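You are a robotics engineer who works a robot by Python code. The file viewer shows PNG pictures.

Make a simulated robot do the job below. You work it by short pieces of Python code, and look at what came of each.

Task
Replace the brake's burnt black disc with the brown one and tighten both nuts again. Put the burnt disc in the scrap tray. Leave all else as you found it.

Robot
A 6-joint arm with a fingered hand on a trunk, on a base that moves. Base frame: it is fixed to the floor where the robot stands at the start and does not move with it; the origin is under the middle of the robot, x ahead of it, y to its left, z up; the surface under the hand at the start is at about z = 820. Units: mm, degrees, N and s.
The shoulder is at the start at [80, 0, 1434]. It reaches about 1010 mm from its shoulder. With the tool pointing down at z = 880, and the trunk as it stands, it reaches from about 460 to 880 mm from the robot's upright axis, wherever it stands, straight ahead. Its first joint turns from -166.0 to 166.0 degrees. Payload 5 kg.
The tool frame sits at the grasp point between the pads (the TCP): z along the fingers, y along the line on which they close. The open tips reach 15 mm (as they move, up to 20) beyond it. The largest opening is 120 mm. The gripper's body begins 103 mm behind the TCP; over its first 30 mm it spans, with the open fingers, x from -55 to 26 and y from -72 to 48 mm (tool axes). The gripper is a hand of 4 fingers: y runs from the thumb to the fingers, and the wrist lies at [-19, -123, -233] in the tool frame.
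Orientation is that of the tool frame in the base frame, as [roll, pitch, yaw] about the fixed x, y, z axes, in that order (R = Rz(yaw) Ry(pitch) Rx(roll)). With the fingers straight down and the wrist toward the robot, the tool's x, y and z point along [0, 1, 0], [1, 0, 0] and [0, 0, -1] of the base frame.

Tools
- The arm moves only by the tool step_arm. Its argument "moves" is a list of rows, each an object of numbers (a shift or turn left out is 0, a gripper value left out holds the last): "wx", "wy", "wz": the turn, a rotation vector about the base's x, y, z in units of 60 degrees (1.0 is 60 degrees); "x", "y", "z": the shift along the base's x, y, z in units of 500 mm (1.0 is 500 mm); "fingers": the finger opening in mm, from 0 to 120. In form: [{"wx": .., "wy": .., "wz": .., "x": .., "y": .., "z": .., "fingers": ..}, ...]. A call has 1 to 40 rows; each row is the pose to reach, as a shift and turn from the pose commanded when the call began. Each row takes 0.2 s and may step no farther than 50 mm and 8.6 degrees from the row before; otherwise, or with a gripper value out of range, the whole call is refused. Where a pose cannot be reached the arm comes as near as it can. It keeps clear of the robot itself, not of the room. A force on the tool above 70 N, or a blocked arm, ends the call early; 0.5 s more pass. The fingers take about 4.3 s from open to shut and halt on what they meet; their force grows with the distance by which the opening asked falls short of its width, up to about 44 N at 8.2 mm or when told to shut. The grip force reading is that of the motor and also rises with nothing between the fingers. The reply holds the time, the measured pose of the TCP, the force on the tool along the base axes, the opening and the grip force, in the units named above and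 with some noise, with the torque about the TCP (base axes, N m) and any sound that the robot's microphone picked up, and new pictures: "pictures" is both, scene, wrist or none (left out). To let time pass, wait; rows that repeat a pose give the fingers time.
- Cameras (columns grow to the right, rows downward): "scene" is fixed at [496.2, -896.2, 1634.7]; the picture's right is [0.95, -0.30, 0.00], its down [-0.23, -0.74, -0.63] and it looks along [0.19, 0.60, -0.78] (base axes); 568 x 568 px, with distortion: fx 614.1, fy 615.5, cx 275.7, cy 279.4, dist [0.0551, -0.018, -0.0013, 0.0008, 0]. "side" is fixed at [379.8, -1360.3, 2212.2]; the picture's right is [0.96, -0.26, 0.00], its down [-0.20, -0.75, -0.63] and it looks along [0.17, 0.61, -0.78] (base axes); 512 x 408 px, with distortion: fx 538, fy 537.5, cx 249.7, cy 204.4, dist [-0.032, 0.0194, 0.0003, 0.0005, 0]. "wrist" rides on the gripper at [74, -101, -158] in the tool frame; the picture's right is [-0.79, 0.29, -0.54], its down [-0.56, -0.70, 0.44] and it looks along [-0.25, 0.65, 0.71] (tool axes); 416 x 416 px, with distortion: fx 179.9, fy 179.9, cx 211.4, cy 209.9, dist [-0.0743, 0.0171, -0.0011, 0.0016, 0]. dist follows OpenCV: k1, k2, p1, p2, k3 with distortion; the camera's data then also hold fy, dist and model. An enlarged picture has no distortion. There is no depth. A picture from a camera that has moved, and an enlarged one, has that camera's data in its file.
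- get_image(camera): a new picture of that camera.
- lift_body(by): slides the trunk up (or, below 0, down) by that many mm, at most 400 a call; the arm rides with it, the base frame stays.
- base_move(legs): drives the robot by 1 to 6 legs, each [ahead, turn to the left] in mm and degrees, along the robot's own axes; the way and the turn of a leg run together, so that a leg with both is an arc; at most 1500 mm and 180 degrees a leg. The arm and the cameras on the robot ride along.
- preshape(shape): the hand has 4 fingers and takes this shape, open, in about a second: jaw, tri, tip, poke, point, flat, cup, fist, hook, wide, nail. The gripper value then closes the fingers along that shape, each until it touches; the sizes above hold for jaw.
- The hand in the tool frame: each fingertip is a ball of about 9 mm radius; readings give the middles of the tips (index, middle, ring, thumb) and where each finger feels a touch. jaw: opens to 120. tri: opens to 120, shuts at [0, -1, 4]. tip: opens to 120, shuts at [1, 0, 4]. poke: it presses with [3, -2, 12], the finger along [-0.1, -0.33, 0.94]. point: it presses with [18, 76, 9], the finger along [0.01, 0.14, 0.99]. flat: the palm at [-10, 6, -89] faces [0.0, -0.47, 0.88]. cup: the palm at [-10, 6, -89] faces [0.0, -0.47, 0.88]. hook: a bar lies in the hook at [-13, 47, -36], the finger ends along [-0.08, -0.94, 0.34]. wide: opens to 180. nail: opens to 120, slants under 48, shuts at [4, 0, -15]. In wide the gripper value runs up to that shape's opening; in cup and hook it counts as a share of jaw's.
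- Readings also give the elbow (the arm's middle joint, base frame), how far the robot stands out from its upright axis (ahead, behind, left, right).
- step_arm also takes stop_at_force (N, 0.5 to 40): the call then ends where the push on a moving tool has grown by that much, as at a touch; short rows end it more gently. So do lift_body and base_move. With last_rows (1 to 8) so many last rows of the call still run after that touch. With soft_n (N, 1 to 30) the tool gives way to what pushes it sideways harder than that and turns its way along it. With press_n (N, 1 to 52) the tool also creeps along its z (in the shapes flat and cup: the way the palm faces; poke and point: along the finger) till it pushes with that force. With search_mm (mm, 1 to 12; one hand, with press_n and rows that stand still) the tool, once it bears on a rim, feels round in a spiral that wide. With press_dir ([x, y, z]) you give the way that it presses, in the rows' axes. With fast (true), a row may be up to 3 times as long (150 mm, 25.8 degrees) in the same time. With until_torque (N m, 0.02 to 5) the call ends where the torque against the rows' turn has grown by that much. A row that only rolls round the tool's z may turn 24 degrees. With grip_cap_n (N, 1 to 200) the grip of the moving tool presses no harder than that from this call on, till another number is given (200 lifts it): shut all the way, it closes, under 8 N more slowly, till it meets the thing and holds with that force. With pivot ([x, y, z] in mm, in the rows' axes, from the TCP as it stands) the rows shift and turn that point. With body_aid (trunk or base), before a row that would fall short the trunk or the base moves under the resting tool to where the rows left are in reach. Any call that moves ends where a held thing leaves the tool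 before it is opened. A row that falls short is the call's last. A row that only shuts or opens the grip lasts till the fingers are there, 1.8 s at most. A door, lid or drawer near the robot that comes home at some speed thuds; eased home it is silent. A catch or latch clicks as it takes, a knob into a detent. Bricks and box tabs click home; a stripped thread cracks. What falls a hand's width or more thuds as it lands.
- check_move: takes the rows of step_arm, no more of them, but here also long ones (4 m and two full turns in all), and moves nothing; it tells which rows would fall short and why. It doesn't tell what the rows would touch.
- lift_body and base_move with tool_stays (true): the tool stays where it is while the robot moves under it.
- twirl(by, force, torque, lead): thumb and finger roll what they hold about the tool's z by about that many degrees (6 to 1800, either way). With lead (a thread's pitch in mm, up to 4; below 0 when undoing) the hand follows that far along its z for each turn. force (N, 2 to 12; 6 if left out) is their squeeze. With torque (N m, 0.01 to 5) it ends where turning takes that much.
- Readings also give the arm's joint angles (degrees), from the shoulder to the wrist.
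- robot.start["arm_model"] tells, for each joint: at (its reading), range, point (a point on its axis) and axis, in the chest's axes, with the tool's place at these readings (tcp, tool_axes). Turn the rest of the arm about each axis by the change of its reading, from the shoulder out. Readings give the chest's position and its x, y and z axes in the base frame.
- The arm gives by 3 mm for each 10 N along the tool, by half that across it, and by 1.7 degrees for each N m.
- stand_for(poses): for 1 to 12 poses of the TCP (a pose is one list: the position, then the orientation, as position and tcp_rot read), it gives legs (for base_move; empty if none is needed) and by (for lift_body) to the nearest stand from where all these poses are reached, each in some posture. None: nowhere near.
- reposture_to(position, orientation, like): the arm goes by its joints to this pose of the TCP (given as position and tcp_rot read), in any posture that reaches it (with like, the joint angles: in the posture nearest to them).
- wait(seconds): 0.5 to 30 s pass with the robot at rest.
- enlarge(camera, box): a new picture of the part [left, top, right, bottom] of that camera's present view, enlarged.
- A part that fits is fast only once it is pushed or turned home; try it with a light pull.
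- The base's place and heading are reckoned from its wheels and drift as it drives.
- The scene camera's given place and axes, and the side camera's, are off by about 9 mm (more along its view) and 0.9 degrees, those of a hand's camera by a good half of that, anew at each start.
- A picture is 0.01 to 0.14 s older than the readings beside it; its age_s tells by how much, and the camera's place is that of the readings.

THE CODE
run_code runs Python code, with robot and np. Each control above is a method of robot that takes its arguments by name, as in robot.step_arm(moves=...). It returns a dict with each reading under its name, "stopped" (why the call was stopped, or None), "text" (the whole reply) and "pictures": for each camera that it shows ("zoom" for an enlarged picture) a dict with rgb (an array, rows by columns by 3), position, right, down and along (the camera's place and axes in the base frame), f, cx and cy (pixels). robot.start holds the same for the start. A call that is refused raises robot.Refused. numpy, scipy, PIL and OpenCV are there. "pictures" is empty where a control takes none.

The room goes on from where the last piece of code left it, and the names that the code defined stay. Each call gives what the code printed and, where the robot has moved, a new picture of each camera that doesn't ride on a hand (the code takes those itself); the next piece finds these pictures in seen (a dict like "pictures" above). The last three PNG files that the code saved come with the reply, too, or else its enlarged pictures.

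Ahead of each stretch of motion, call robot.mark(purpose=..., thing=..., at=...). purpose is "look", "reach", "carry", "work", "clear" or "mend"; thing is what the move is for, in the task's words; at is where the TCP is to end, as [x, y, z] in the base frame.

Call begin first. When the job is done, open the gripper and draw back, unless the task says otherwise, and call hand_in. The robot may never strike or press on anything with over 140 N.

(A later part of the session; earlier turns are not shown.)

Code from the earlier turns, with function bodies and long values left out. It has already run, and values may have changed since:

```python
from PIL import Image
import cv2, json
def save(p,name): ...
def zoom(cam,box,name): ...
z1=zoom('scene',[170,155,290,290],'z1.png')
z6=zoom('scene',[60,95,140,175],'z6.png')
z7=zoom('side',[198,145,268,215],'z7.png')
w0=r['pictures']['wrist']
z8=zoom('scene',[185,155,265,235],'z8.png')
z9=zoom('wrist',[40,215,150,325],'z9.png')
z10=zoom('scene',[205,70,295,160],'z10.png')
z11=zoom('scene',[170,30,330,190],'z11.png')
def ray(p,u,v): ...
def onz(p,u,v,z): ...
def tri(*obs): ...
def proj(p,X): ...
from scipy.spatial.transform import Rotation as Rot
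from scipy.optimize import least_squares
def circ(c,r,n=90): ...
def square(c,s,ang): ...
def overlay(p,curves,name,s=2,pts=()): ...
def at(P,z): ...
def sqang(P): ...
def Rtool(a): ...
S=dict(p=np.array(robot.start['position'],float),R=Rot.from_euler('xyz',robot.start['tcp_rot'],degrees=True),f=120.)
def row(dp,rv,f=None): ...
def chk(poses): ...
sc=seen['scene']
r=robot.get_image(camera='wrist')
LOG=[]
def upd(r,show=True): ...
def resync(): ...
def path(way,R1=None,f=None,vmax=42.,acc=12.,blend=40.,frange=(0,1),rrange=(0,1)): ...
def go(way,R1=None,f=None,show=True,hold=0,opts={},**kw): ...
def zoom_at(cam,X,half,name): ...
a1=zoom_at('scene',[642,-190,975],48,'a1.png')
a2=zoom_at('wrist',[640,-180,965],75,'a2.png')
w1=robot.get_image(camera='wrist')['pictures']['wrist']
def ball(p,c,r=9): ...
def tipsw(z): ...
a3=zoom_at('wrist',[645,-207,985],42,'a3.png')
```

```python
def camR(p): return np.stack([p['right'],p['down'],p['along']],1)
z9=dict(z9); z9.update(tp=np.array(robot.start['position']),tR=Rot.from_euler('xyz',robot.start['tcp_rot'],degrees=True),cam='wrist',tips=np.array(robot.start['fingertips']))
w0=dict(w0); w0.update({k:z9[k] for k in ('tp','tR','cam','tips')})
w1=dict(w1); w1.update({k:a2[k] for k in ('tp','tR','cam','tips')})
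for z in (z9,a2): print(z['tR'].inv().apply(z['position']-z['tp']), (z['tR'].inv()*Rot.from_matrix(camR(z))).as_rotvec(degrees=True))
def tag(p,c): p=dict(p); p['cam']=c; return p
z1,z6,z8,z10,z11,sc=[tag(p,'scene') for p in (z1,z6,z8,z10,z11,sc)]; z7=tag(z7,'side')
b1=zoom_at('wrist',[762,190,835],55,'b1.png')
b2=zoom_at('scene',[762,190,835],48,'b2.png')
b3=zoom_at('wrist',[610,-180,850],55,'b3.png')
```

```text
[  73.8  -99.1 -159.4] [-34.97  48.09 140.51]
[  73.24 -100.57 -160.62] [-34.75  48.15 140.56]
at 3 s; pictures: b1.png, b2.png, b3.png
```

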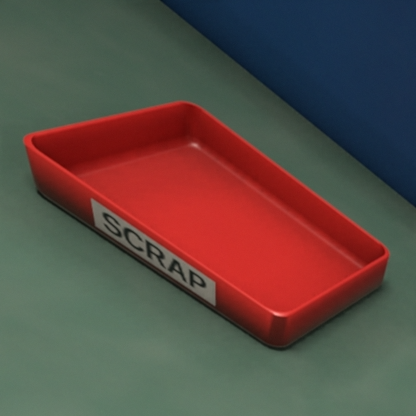

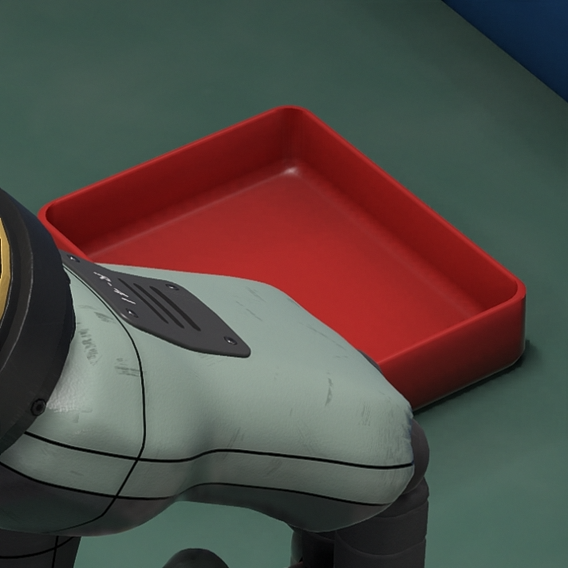

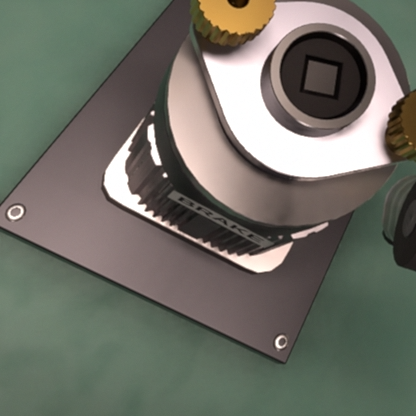

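```python
h=lambda u,v:((u+.5)/2-.5,(v+.5)/2-.5)
OBS=[ # name, picture, u, v, sigma px
('A',z8,175,115,1),('A',z9,152.5,154.5,.7),('A',a2,*h(233,288),.7),
('B',z8,362,314,1),('B',z9,347,191,.7),('B',a3,*h(345,437),1),
('s1',z1,68,334,1),('s1',z9,43,333,.7),('s1',b3,15.5,212,.7),
('s2',z1,223,524,1),('s2',z9,306,353,.7),('s2',b3,281,342,.7),
('s3',z1,481,390,1),('s3',z9,366,148,.7),
('s4',z9,160,103,.7),('s4',a2,*h(169,276),2),
('lab',z10,152,333,2),('lab',b1,215,282,1.5),
('lab2',z10,155,378,2),('lab2',b1,215,306,1.5),
('bd1',sc,304.5,281,1.5),('bd1',w0,165,264,1.5),
('bd2',sc,394,122,1.5),('bd2',w0,226,163,1.5),('bd2',w1,321,163,1.5),
]
TIP=[(a1,0,*h(772,440),4),(a1,1,*h(548,243),4),(a1,2,*h(615,292),4),(a1,3,*h(325,652),3),(a3,0,*h(490,174),2),(a3,3,*h(299,685),4)]
def fix(p,cal=None,dp=None):
    cal=CAL if cal is None else cal
    if p.get('fixed') : return p
    q=dict(p); c=cal.get(p['cam'],np.zeros(6)); R=camR(p)
    if dp is not None: c=c+dp
    q['position']=np.array(p['position'])+R@c[:3]
    R2=R@Rot.from_rotvec(c[3:],degrees=True).as_matrix()
    q['right'],q['down'],q['along']=R2.T; q['fixed']=True
    return q
def BA(extra=None):
    global CAL,PT
    names=sorted({o[0] for o in OBS})
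    keys=sorted({tuple(o[1]['position']) for o in OBS if o[1]['cam']=='wrist'}|{tuple(o[0]['position']) for o in TIP if o[0]['cam']=='wrist'})
    X0=[tri(*[(o[1],o[2],o[3]) for o in OBS if o[0]==n])[0] for n in names]
    nk=len(keys)
    def un(x): return {'scene':x[:6],'wrist':x[6:12]},dict(zip(keys,x[12:12+6*nk].reshape(-1,6))),dict(zip(names,x[12+6*nk:].reshape(-1,3)))
    def res(x):
        cal,dk,pt=un(x); r=[]
        for n,p,u,v,s in OBS: r+=list((proj(fix(p,cal,dk.get(tuple(p['position']))),pt[n])[0]-[u,v])/s)
        for p,i,u,v,s in TIP: r+=list((proj(fix(p,cal,dk.get(tuple(p['position']))),tipsw(p)[i])[0]-[u,v])/s)
        r+=list(cal['scene']/[6,6,10,.6,.6,.6])+list(cal['wrist']/[3.5,3.5,5,.35,.35,.35])
        for k in keys: r+=list(dk[k]/[.7,.7,.7,.1,.1,.1])
        r+=[(pt['A'][2]-pt['B'][2])/.2]+[(pt['s1'][2]-pt[k][2])/.2 for k in('s2','s3','s4')]
        r+=list(((pt['A']+pt['B'])/2-(pt['s1']+pt['s3'])/2)[:2]/.3)
        if extra: r+=extra(pt)
        return np.array(r)
    o=least_squares(res,np.r_[np.zeros(12+6*nk),np.ravel(X0)])
    CAL,dk,PT=un(o.x); sd=un(np.sqrt(np.diag(np.linalg.inv(o.jac.T@o.jac))))[2]
    print('cost',o.cost,len(o.fun)-len(o.x),CAL); print(np.round(o.fun[:2*(len(OBS)+len(TIP))],1)); print(list(dk.values()))
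    for n in names: print(n,PT[n],sd[n])
BA()
print(np.linalg.norm(PT['A']-PT['B']))
```

```text
cost 9.220153451962695 38 {'scene': array([-0.67, -2.13, -5.44, -0.13,  0.56,  0.46]), 'wrist': array([ 5.5 , -0.52, -0.92,  0.53,  0.04, -0.08])}
[ 0.3 -0.2  0.1  0.4 -0.4  0.2  0.1 -0.3  0.   0.4 -0.   0.2  0.2  0.3
 -0.3  0.   0.2 -0.3 -0.3  0.2 -0.1 -0.3  0.1  0.  -0.  -0.1  0.2 -0.5
 -0.2  0.   0.6  0.1 -0.   0.   0.  -0.  -0.   0.   0.  -0.  -0.1  0.1
  0.1 -0.2  0.  -0.3  0.  -0.1 -0.1  0.4  0.2  0.8  0.6 -0.4 -0.8  1.1
 -0.8 -0.6 -0.1 -0.7  0.9  0. ]
[array([ 0.45, -0.48,  0.37,  0.06,  0.07, -0.  ]), array([-0.23,  0.46, -0.39, -0.02, -0.07, -0.01])]
A [ 631.33 -133.27  965.65] [0.59 0.67 0.74]
B [ 654.58 -209.8   965.63] [0.48 0.45 0.73]
bd1 [ 746.25 -289.18  819.67] [2.88 3.35 5.68]
bd2 [ 887.37 -248.46 1086.01] [2.89 2.07 2.06]
lab [729.76 131.91 847.44] [2.51 4.63 4.22]
lab2 [729.76 132.02 829.22] [2.53 4.67 4.43]
s1 [ 564.42 -129.83  832.66] [0.76 0.84 1.55]
s2 [ 600.86 -250.02  832.67] [0.67 0.69 1.55]
s3 [ 721.12 -213.37  832.64] [0.81 0.65 1.56]
s4 [684.   -93.12 832.66] [0.91 0.97 1.56]
79.98022485289533
at 3 s; pictures: none, as the robot has not moved
```

```python
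A,B=PT['A'].copy(),PT['B'].copy()
robot.mark(purpose='reach',thing='near nut',at=[654.6,-209.8,964.3])
go([[655.2,-210.3,985],[655.2,-210.3,965]],f=38,vmax=10,acc=4,hold=1)
c1=zoom_at('scene',[650,-200,965],48,'c1.png')
c2=zoom_at('wrist',[650,-200,965],42,'c2.png')
print(c2['tR'].inv().apply(c2['position']-c2['tp']))
for z,n in ((c1,'o1.png'),(c2,'o2.png')):
    overlay(fix(z),[ball(z,t) for t in tipsw(z)]+[circ(B,13),circ(B,3.2)],n)
```

```text
time: 4.9
position: [654.9, -210.0, 964.6]
tcp_rot: [-179.9, 0.0, 107.4]
force: [0.4, 0.0, -0.8]
torque: [-0.01, 0.03, -0.03]
opening: 34.8
grip_force: 0.0
shape: tip
fingertips: [[0.8, 26.8, 5.1], [-10.8, -3.7, -54.9], [-33.1, -7.7, -65.6], [0.2, -28.5, 3.4]]
joints allow a turn about the tool's z of: [130.0, -90.0]
[  71.89  -99.94 -159.43]
at 5 s; pictures: scene, side, c2.png, o1.png, o2.png
```

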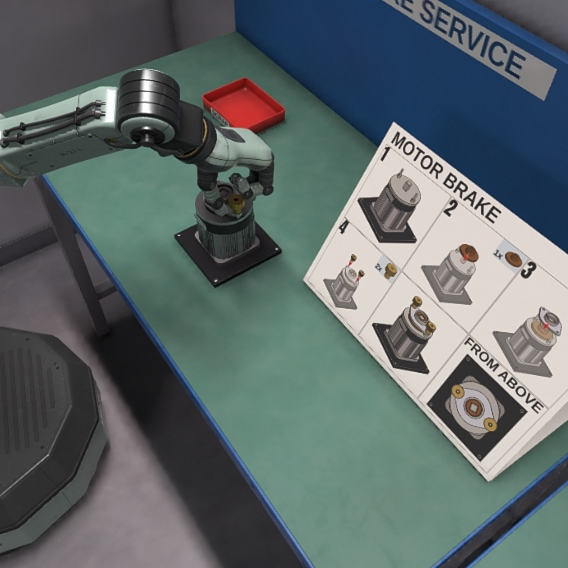

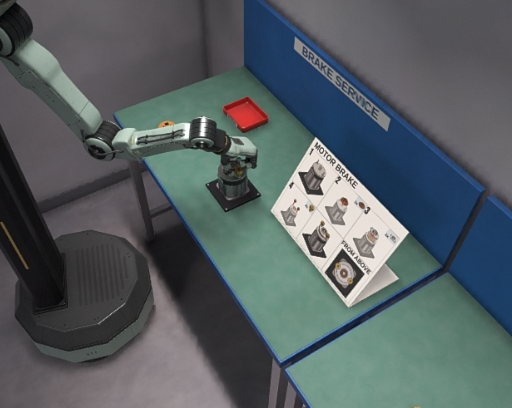

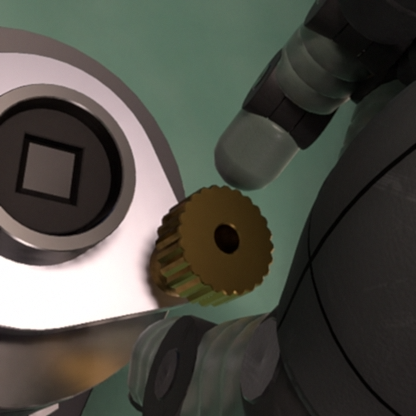

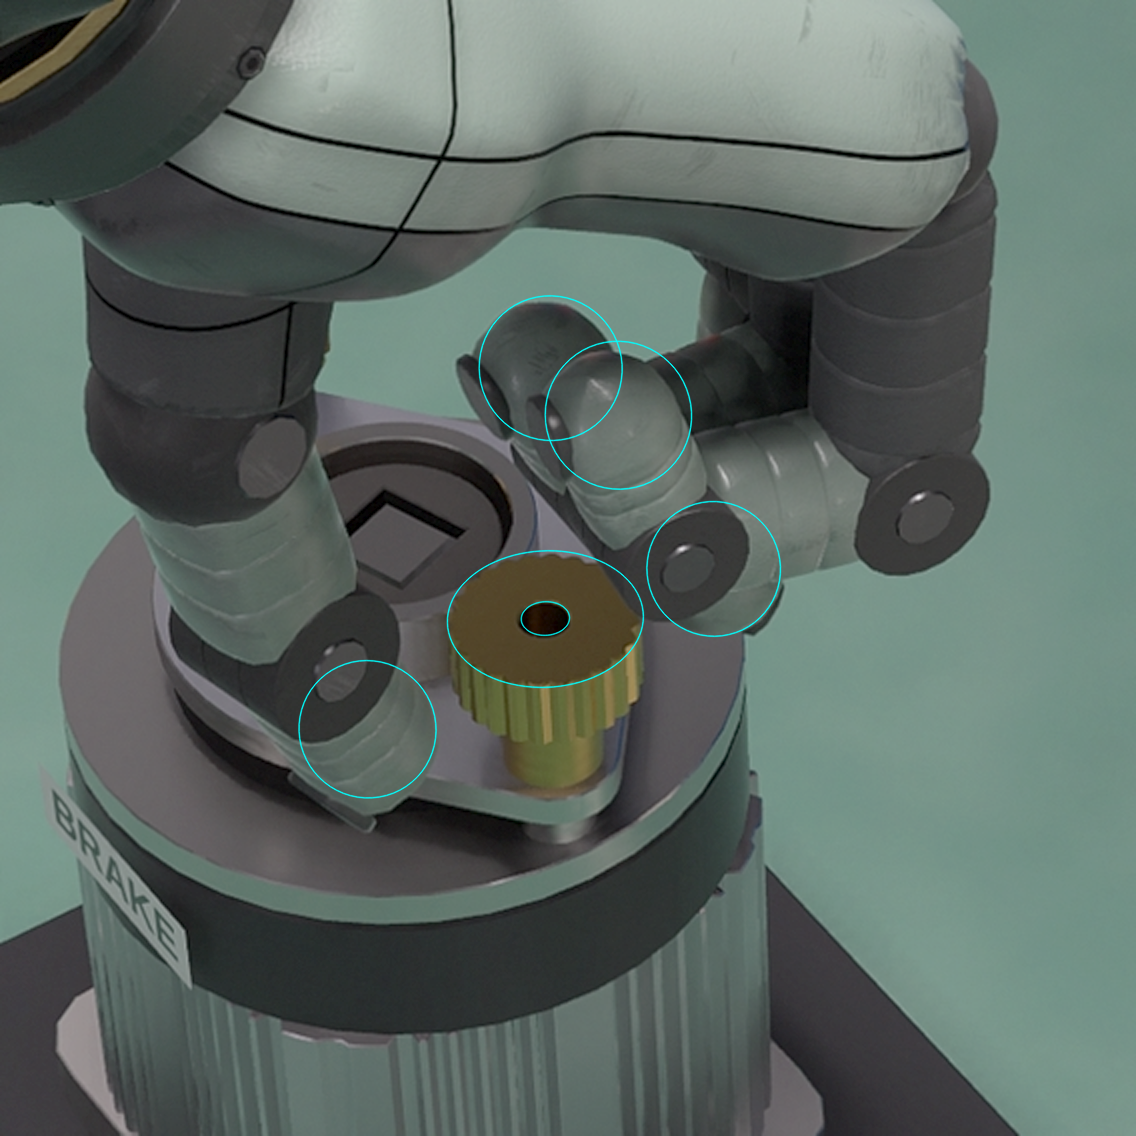

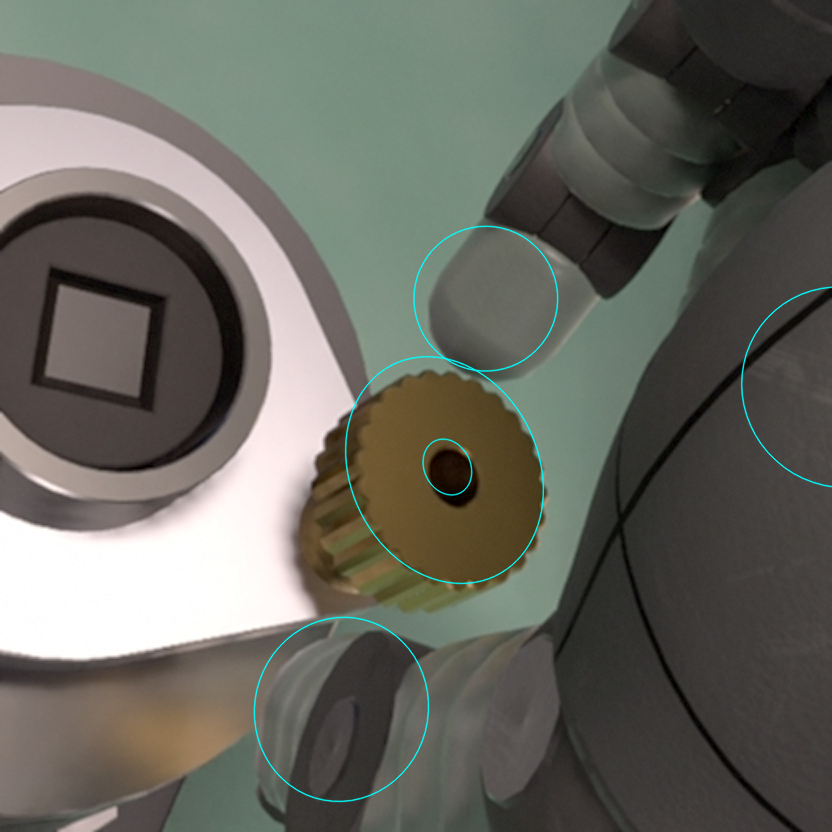

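```python
robot.mark(purpose='work',thing='near nut',at=[654.9,-210,966])
r=upd(robot.twirl(by=-360,force=9,lead=-1.5)); resync()
c3=zoom_at('scene',[650,-200,965],48,'c3.png')
c4=zoom_at('wrist',[650,-200,965],42,'c4.png')
print(c4['tR'].inv().apply(c4['position']-c4['tp']))
overlay(fix(c3),[circ(B,13),circ(B,3.2)],'o1.png')
```

```text
time: 65.1
position: [655.7, -209.3, 969.6]
tcp_rot: [-179.8, 0.2, 165.5]
force: [-0.2, -0.2, 0.7]
mean force: [-0.25, 0.16, 0.08]
torque: [0.0, -0.01, -0.01]
opening: 30.0
grip_force: 0.0
shape: tip
fingertips: [[0.0, 24.8, 5.4], [-11.1, -6.1, -57.8], [-33.4, -8.2, -66.8], [0.2, -25.9, 4.9]]
fingers rolled: -360.0
strokes: 6
[  71.2  -101.33 -159.7 ]
at 65 s; pictures: scene, side, c3.png, c4.png, o1.png
```

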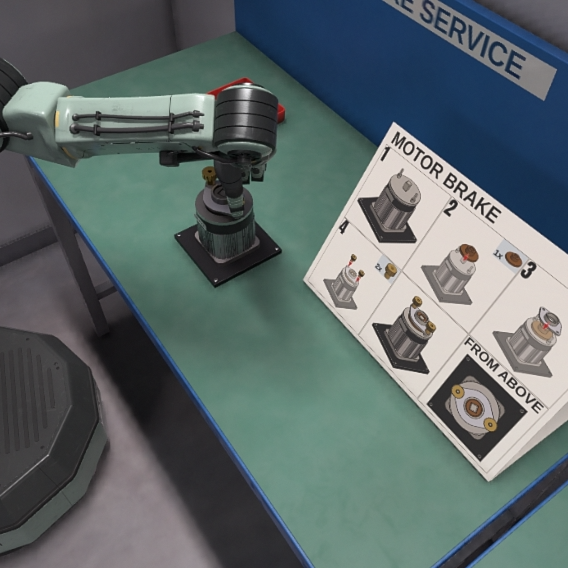

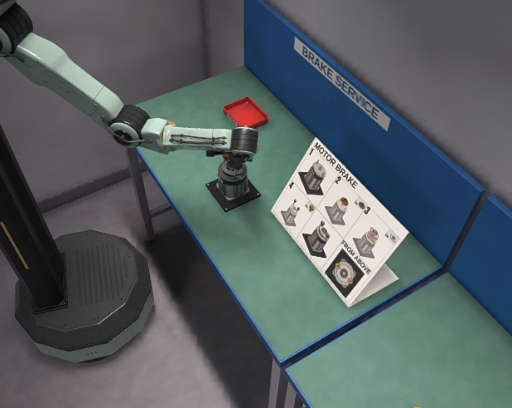

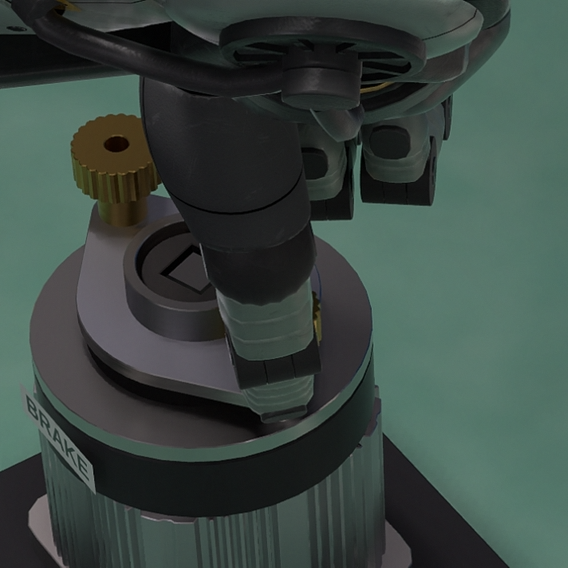

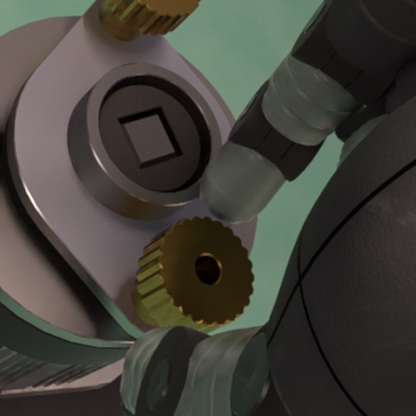

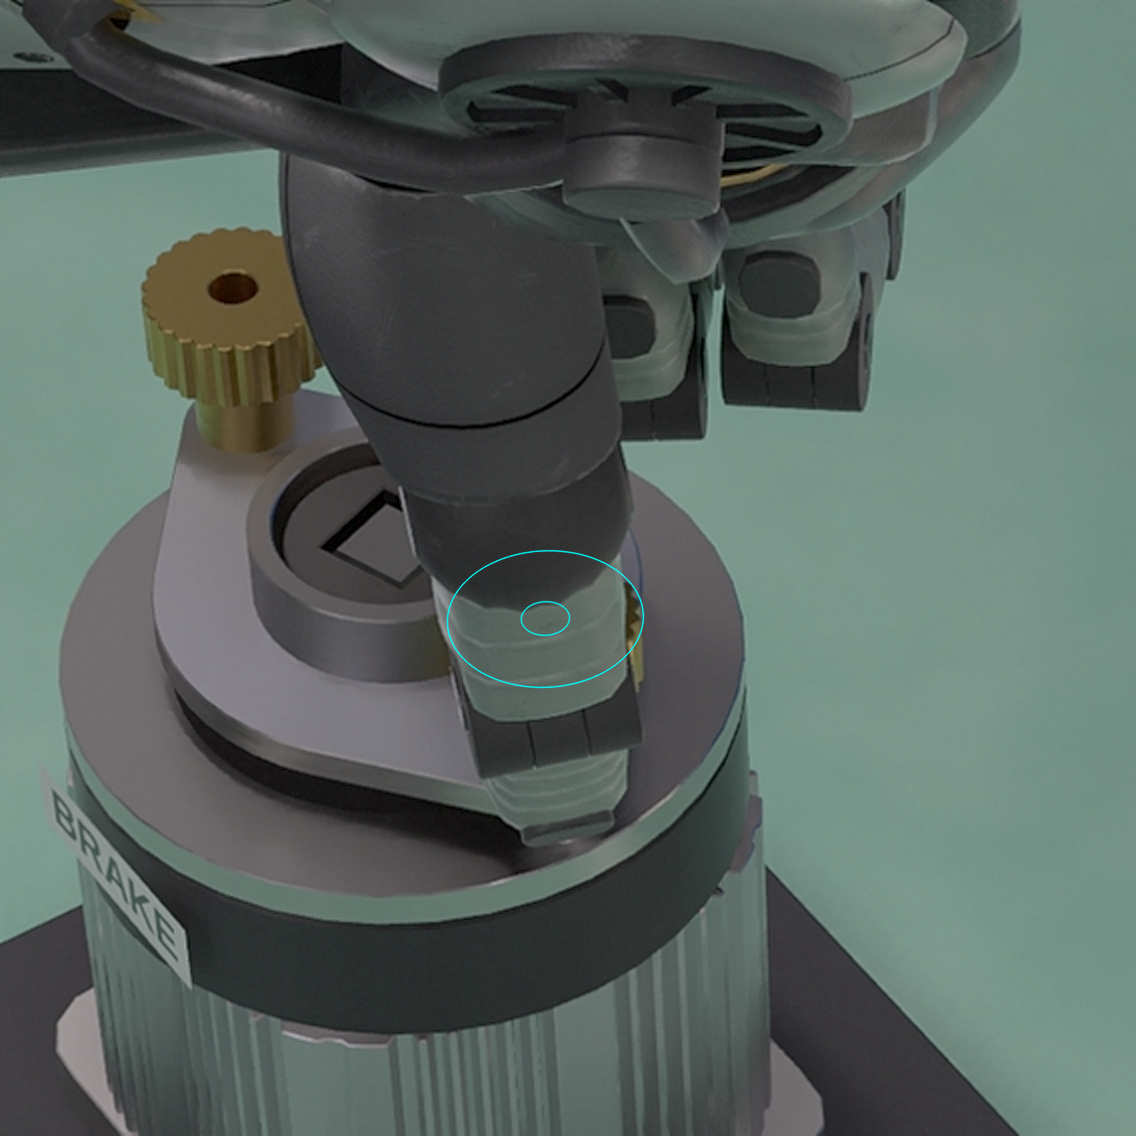

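```python
print(r['text']); print(r['stopped'])
def crop(p,box,s):
    im=np.asarray(p['rgb']).astype(np.uint8)[box[1]:box[3],box[0]:box[2]]
    im=cv2.resize(im,None,fx=s,fy=s,interpolation=cv2.INTER_CUBIC); return (255*(im/255.)**0.6).astype(np.uint8)
Image.fromarray(np.hstack([crop(c1,[280,270,350,400],7),crop(c3,[280,270,350,400],7)])).save('o1.png')
C=(A+B)/2
WP=[z9,a2,c2,c4]
MP=np.mean([z['tR'].inv().apply(z['position']-z['tp']) for z in WP],0)
MR=Rot.concatenate([z['tR'].inv()*Rot.from_matrix(camR(z)) for z in WP]); print(MR.as_rotvec(degrees=True),MP)
overlay(fix(c4),[circ(B,13),circ(B,3.2),circ(at(C,952.6),20),circ(at(C,952.6),16.5),square(at(C,948.6),14.5,37),circ(at(B,939),6.5)],'o2.png')
c5=zoom_at('side',[650,-200,965],34,'c5.png')
```

```text
time: 65.1
position: [655.7, -209.3, 969.6]
tcp_rot: [-179.8, 0.2, 165.5]
force: [-0.2, -0.2, 0.7]
mean force: [-0.25, 0.16, 0.08]
torque: [0.0, -0.01, -0.01]
opening: 30.0
grip_force: 0.0
shape: tip
fingertips: [[0.0, 24.8, 5.4], [-11.1, -6.1, -57.8], [-33.4, -8.2, -66.8], [0.2, -25.9, 4.9]]
joint angles: [30.6, 44.6, 0.0, 57.1, 37.5, -108.8, -96.0]
elbow: [350.9, -160.2, 1170.4]
trunk travel left (down, up): [-713.0, 127.0]
robot x, y, heading: [-1.4, -3.7, -0.3]
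stands out: [720.0, 296.0, 338.0, 397.0]
chest position: [0.8, 0.1, 1433.1]
chest axes: [[1.0, 0.0, -0.0001], [0.0, 1.0, 0.0001], [0.0001, -0.0001, 1.0]]
fingers rolled: -360.0
strokes: 6
None
[[-34.97  48.09 140.51]
 [-34.75  48.15 140.56]
 [-34.76  48.04 140.59]
 [-34.82  47.94 140.54]] [  72.53 -100.24 -159.79]
at 65 s; pictures: o1.png, o2.png, c5.png
```

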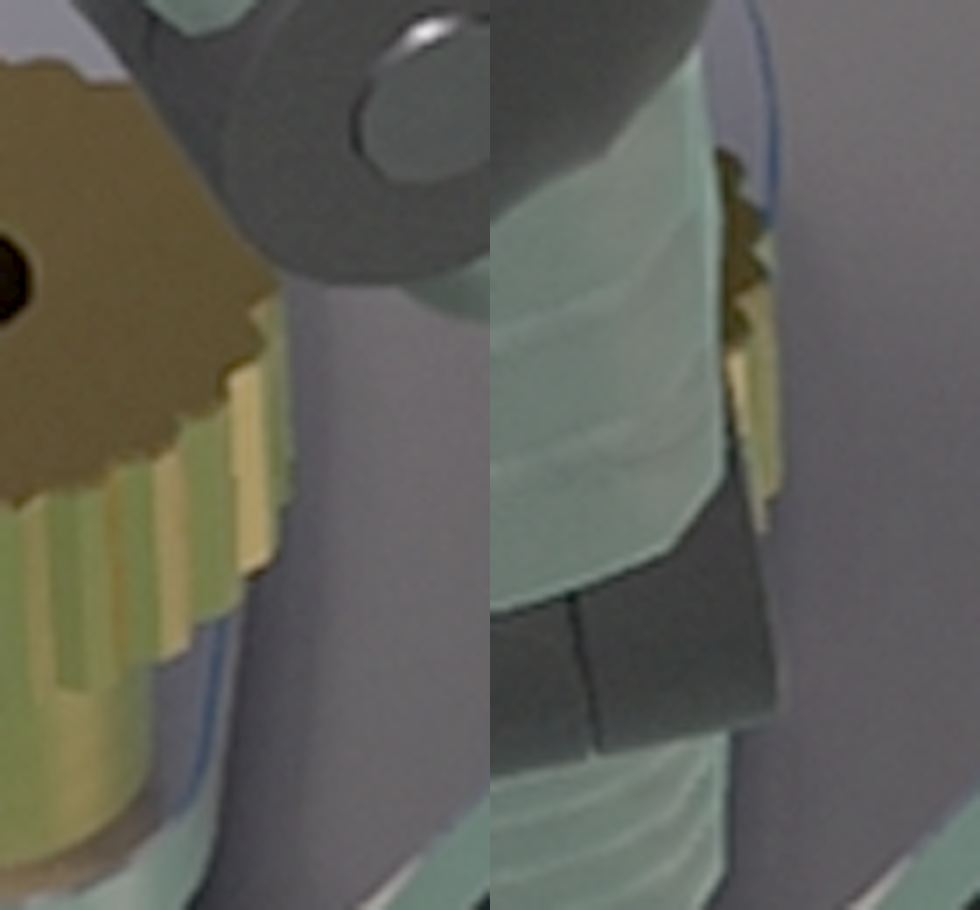

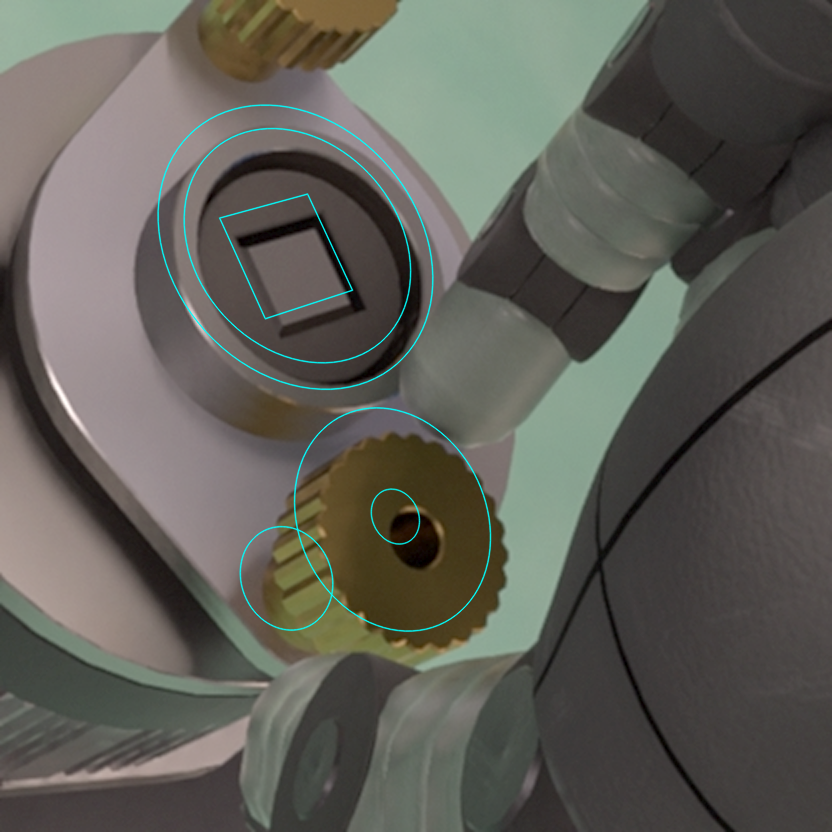

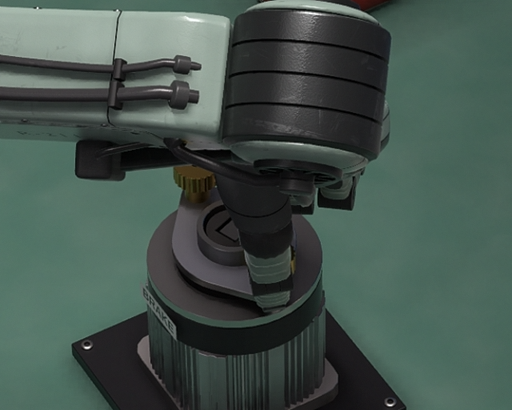

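```python
S['R']=Rtool(75.5)
MRm=MR.mean()
def remount(z):
    q=dict(z); q['position']=z['tp']+z['tR'].apply(MP); q['right'],q['down'],q['along']=(z['tR']*MRm).as_matrix().T; return q
OBS+=[('B',c2,*h(453,474),1),
 ('q1',z8,*h(455,544),1),('q1',c2,*h(31,384),1),('q1',c4,*h(235,237),1),
 ('q2',z8,*h(532,473),1),('q2',c2,*h(50,266),1),('q2',c4,*h(322,214),1),
 ('q3',z8,*h(631,525),1),('q3',c2,*h(167,298),1),('q3',c4,*h(366,309),1),('q3',a3,*h(100,279),1),
 ('q4',z8,*h(554,597),1),('q4',c2,*h(154,412),1),('q4',c4,*h(281,337),1),('q4',a3,*h(88,381),1)]
TIP+=[(c2,0,*h(499,310),2),(c4,0,*h(470,375),2),(c1,0,*h(714,569),4),(c1,3,*h(366,738),4)]
OBS0,TIP0=list(OBS),list(TIP)
BA()
OBS=[(o[0],remount(o[1]) if o[1]['cam']=='wrist' else o[1])+tuple(o[2:]) for o in OBS0]
TIP=[(remount(o[0]) if o[0]['cam']=='wrist' else o[0],)+tuple(o[1:]) for o in TIP0]
BA()
for P in (B,A): chk([(at(P,970),a) for a in (75,90,100,105,75,45,15,-15,-45,-60,-75,-90)])
```

```text
cost 17.31438501445195 64 {'scene': array([-0.93, -2.63, -4.5 , -0.13,  0.59,  0.44]), 'wrist': array([ 4.66, -1.49, -0.53,  0.61,  0.02, -0.1 ])}
[ 0.1 -0.   0.2  0.5 -0.4 -0.1  0.1 -0.2 -0.   0.5 -0.2 -0.5 -0.   0.4
 -0.3  0.1  0.2 -0.4 -0.4  0.4 -0.1 -0.2  0.1 -0.2 -0.1 -0.1  0.2 -0.5
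 -0.1  0.   0.6  0.  -0.   0.   0.  -0.  -0.   0.   0.  -0.  -0.1  0.1
  0.1 -0.2  0.  -0.3  0.1 -0.  -0.2  0.3  0.3  0.5 -0.2  0.2  0.1 -0.2
 -0.  -0.   0.2  0.4  0.3 -0.  -0.2 -0.7  0.3 -0.1 -0.1 -0.4 -0.2 -0.1
  0.1  0.7  0.4 -0.7 -0.1 -0.  -0.3  0.5 -0.3  0.3  0.   1.   0.4 -0.2
 -1.   1.3 -1.1 -0.3  0.6  0.1  1.3  0.7 -1.2  0.1  0.9 -0.4 -0.3  0.2
 -0.1 -0.9]
[array([0.85, 0.26, 0.4 , 0.02, 0.11, 0.01]), array([-0.17, -0.21,  0.09,  0.01, -0.02,  0.02]), array([-0.45, -1.02, -0.11,  0.09, -0.04,  0.  ]), array([-0.04,  0.91, -0.39, -0.07, -0.05, -0.04])]
A [ 631.73 -132.71  965.26] [0.49 0.56 0.55]
B [ 655.02 -209.16  965.24] [0.36 0.31 0.53]
bd1 [ 746.77 -288.54  819.35] [2.82 3.32 5.57]
bd2 [ 887.68 -247.79 1085.78] [2.75 2.02 2.01]
lab [730.38 132.88 846.68] [2.31 4.31 3.89]
lab2 [730.39 132.99 828.46] [2.32 4.35 4.07]
q1 [ 633.22 -169.93  948.95] [0.4  0.47 0.68]
q2 [ 644.7  -161.28  948.94] [0.43 0.5  0.69]
q3 [ 653.36 -172.74  948.74] [0.4  0.39 0.63]
q4 [ 641.94 -181.47  948.85] [0.37 0.37 0.62]
s1 [ 564.85 -129.35  832.35] [0.65 0.75 1.22]
s2 [ 601.33 -249.5   832.37] [0.57 0.58 1.22]
s3 [ 721.59 -212.73  832.33] [0.65 0.54 1.23]
s4 [684.36 -92.55 832.35] [0.8  0.84 1.23]
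cost 12.968790633809585 64 {'scene': array([-0.94, -1.71, -3.8 , -0.07,  0.57,  0.48]), 'wrist': array([ 4.56, -1.33, -1.26,  0.62,  0.1 ,  0.02])}
[ 0.1  0.   0.2  0.2 -0.4 -0.1 -0.  -0.2 -0.3  0.1  0.1 -0.4  0.1  0.3
  0.1  0.1 -0.1 -0.4 -0.5  0.2 -0.1 -0.2  0.3 -0.1  0.1 -0.1  0.1 -0.2
 -0.1  0.1  0.6 -0.2 -0.   0.1  0.  -0.1 -0.   0.   0.  -0.  -0.1  0.1
  0.1 -0.1  0.1 -0.3 -0.1  0.  -0.1  0.3  0.2  0.5 -0.3  0.2  0.2 -0.3
 -0.1  0.1  0.2  0.3  0.3 -0.  -0.3 -0.7  0.2 -0.2 -0.1 -0.2 -0.2 -0.
 -0.   0.4  0.2 -0.7 -0.  -0.  -0.2  0.6 -0.4  0.2  0.2  1.1  0.6 -0.3
 -0.8  1.3 -0.9 -0.2  0.6 -0.2  1.5  0.5 -1.4  0.1  1.1 -0.1 -0.1  0.2
  0.1 -0.8]
[array([ 0.56, -0.37, -0.05,  0.06,  0.05,  0.01]), array([-0.04, -0.08,  0.18,  0.01, -0.01,  0.02]), array([-0.2 ,  0.09, -0.21, -0.  , -0.02, -0.01]), array([-0.14,  0.3 ,  0.06, -0.01, -0.02, -0.02])]
A [ 631.52 -132.71  965.49] [0.49 0.56 0.55]
B [ 654.74 -209.22  965.47] [0.36 0.31 0.53]
bd1 [ 746.35 -288.57  819.88] [2.82 3.32 5.57]
bd2 [ 887.19 -248.34 1086.11] [2.74 2.02 2.01]
lab [729.83 131.4  848.37] [2.3  4.27 3.85]
lab2 [729.83 131.5  830.22] [2.31 4.31 4.03]
q1 [ 633.01 -169.75  949.03] [0.4  0.47 0.68]
q2 [ 644.52 -161.1   949.04] [0.43 0.5  0.69]
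q3 [ 653.14 -172.68  948.93] [0.4  0.39 0.63]
q4 [ 641.69 -181.39  949.03] [0.37 0.37 0.62]
s1 [ 564.71 -129.19  832.78] [0.65 0.75 1.21]
s2 [ 601.03 -249.33  832.78] [0.57 0.58 1.21]
s3 [ 721.3  -212.79  832.77] [0.65 0.54 1.22]
s4 [684.41 -92.37 832.78] [0.8  0.84 1.23]
every row is in reach
fingertips at the last pose, as now bent (base frame): [[654.0, -235.0, 964.0], [644.0, -204.0, 1028.0], [622.0, -203.0, 1036.0], [654.0, -184.0, 966.0]]
would fall short: row 2, 3, 4, 5 (row 2: joint 5 at its end (1 is at the shoulder); short by 1.0 mm and 6.0 degrees; another posture of the arm reaches the last pose; with body_aid the robot looks for a place from which the rows are in reach)
fingertips at the last pose, as now bent (base frame): [[631.0, -159.0, 964.0], [620.0, -128.0, 1028.0], [598.0, -126.0, 1036.0], [631.0, -108.0, 966.0]]
at 65 s; pictures: scene, side
```

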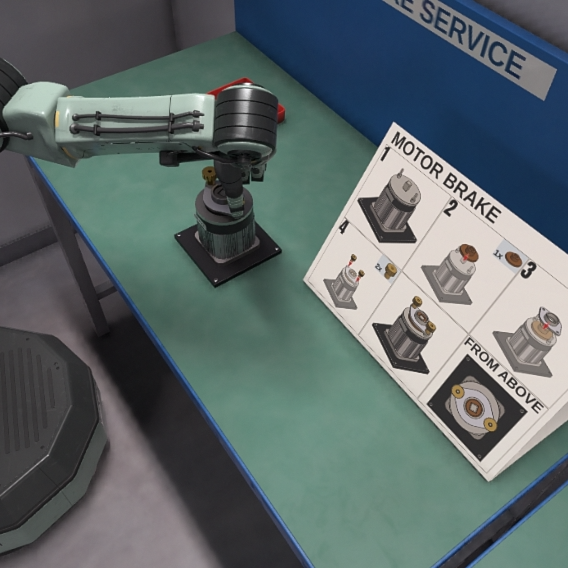

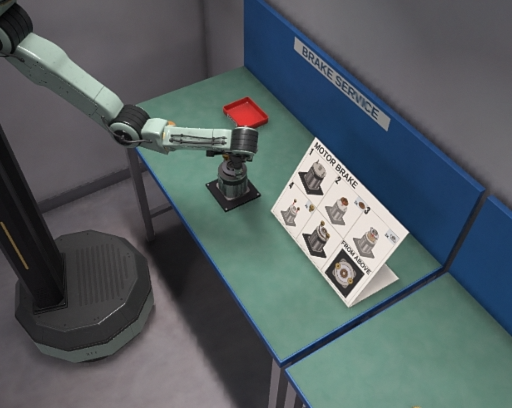

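```python
A,B=PT['A'].copy(),PT['B'].copy(); C=(A+B)/2
_fix=fix
def cal(p): return _fix(remount(p) if p['cam']=='wrist' else p)
def head(): return (S['Rm'].as_euler('xyz',degrees=True)[2]-90+180)%360-180
def brief(t=''):
    r=S['r']; print(t,'t',r['time'],r['position'],r['tcp_rot'],'F',r.get('mean force',r['force']),'T',r['torque'],'op',r['opening'],r['grip_force'],'tips',r['fingertips'][0],r['fingertips'][3],r['stopped'] or '',
       {k:v for k,v in r.items() if k not in robot.start and k not in('mean force',"joints allow a turn about the tool's z of")})
def ease(total,vmax,acc):
    L=abs(total); ss=np.linspace(0,L,400); v=np.minimum(vmax,np.sqrt(2*acc*np.minimum(ss,L-ss)+(acc/2)**2))
    T=np.r_[0,np.cumsum(np.diff(ss)/((v[1:]+v[:-1])/2))]; n=int(np.ceil(T[-1]))
    return np.sign(total)*np.interp(np.arange(1,n+1)/n*T[-1],T,ss)
def run(rows,dp,da,t='',**o):
    r=upd(robot.step_arm(moves=rows,**o),False); brief(t)
    if r['stopped']: resync(); S['R']=Rtool(head())
    else: S['p']=S['p']+dp; S['R']=Rot.from_rotvec([0,0,da],degrees=True)*S['R']
    return r
def chead(): return (S['R'].as_euler('xyz',degrees=True)[2]-90+180)%360-180
robot.mark(purpose='work',thing='near nut',at=[654.8,-209.2,969.5])
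dp=at(B,968.8)-S['p']; da=-80-chead()
run([row(dp,[0,0,0],36)]+[row(dp,[0,0,a]) for a in ease(da,16,6)]+[row(dp,[0,0,da])]*1,dp,da,'back')
d1=zoom_at('scene',[650,-200,965],48,'d1.png')
overlay(cal(d1),[circ(B,12.6),circ(B,3.2)],'o1.png')
```

```text
back t 68.1 [654.4, -210.2, 968.0] [-179.8, 0.2, 10.0] F [0.2, -0.4, 0.5] T [0.0, 0.04, -0.02] op 34.4 0.1 tips [0.9, 26.7, 5.0] [0.0, -28.5, 4.4]  {}
at 68 s; pictures: scene, side, d1.png, o1.png
```

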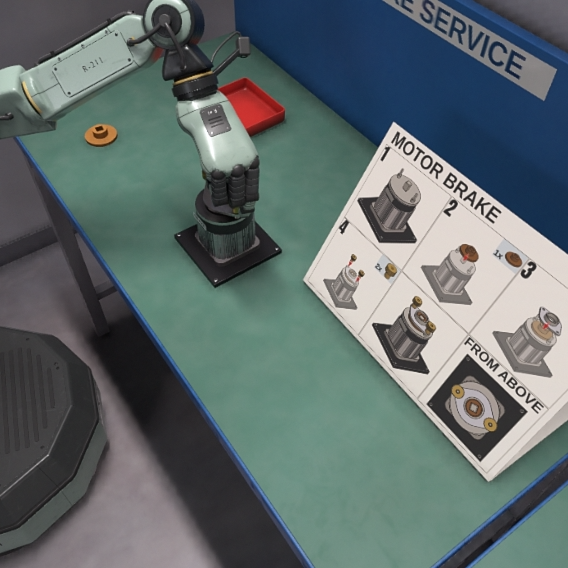

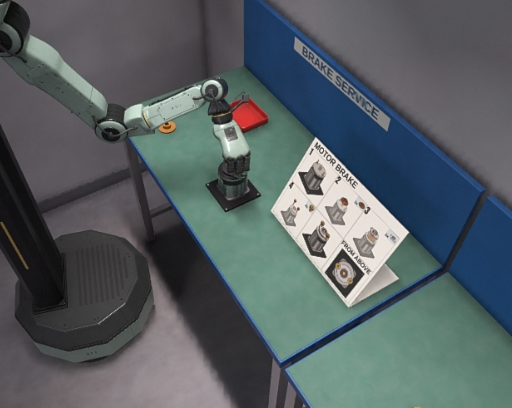

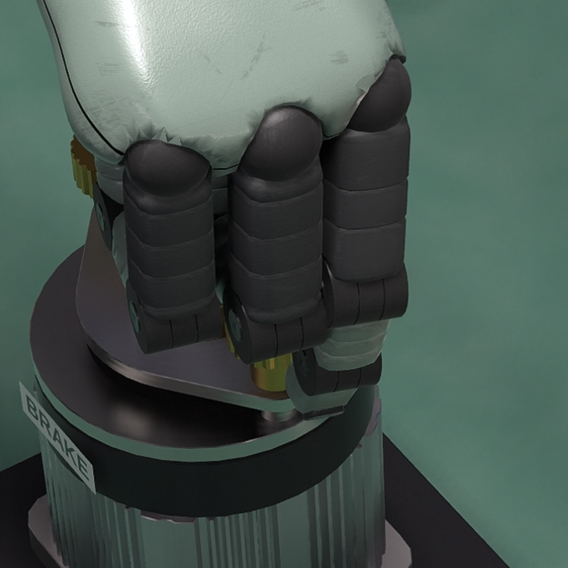

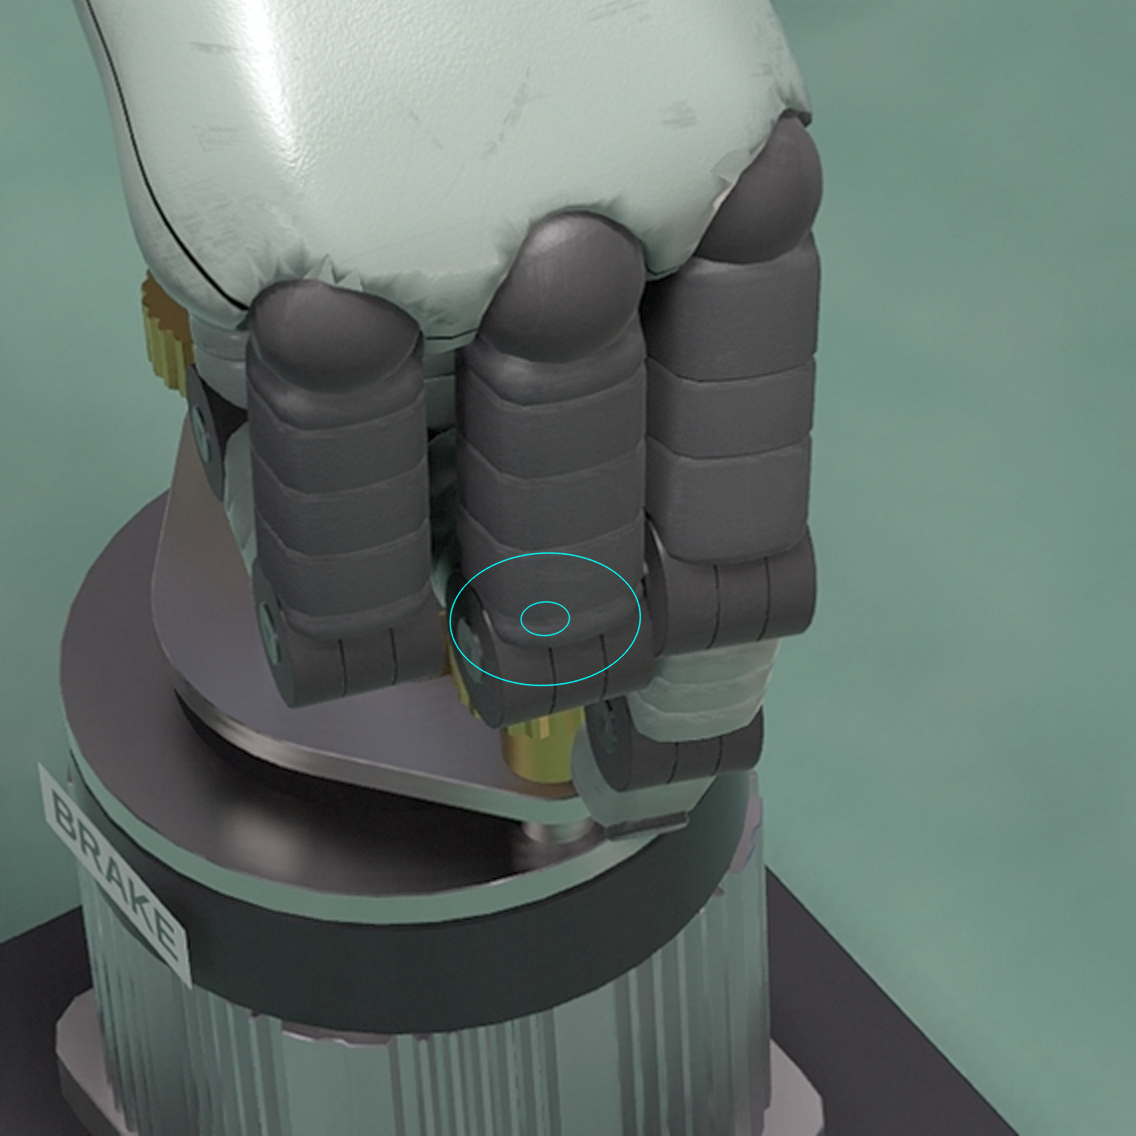

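```python
Z=np.zeros(3)
run([row(Z,Z,0)],Z,0,'grip',grip_cap_n=9)
da=144
run([row(Z,[0,0,a]) for a in ease(da,11,4)],Z,da,'roll')
up=np.array([0,0,1.5])
run([row(up,Z)]*3,up,0,'pull')
d1=zoom_at('scene',[650,-200,965],48,'d1.png')
d2=zoom_at('wrist',[650,-200,965],42,'d2.png')
overlay(cal(d1),[circ(B,12.6),circ(B,3.2)],'o1.png')
overlay(cal(d2),[circ(B,12.6),circ(B,3.2),square(at(C,949),14.4,37)],'o2.png')
```

```text
grip t 69.6 [654.4, -210.7, 967.8] [-179.8, 0.2, 10.2] F [0.25, -0.49, 0.21] T [-0.04, 0.0, 0.03] op 19.1 9.2 tips [1.7, 17.5, 4.6] [0.1, -21.0, 3.5]  {'touch': [[0.7, 12.0, 5.1], None, None, [1.0, -14.5, 4.1]]}
roll t 73.0 [655.4, -209.4, 968.8] [179.9, 0.4, 154.4] F [2.1, 0.0, -0.5] T [0.0, 0.02, -0.02] op 18.1 9.3 tips [0.9, 17.9, 4.3] [0.3, -20.4, 2.3]  {'touch': [[1.0, 11.6, 5.2], None, None, [1.5, -13.1, 2.7]]}
pull t 73.6 [655.2, -209.4, 969.0] [179.8, 0.5, 154.3] F [2.54, -0.7, -0.91] T [0.03, -0.05, -0.02] op 18.0 8.8 tips [0.9, 17.9, 4.3] [0.3, -20.4, 2.3]  {'touch': [[0.6, 12.4, 5.6], None, None, [0.1, -13.2, 2.8]]}
at 74 s; pictures: scene, side, d2.png, o1.png, o2.png
```

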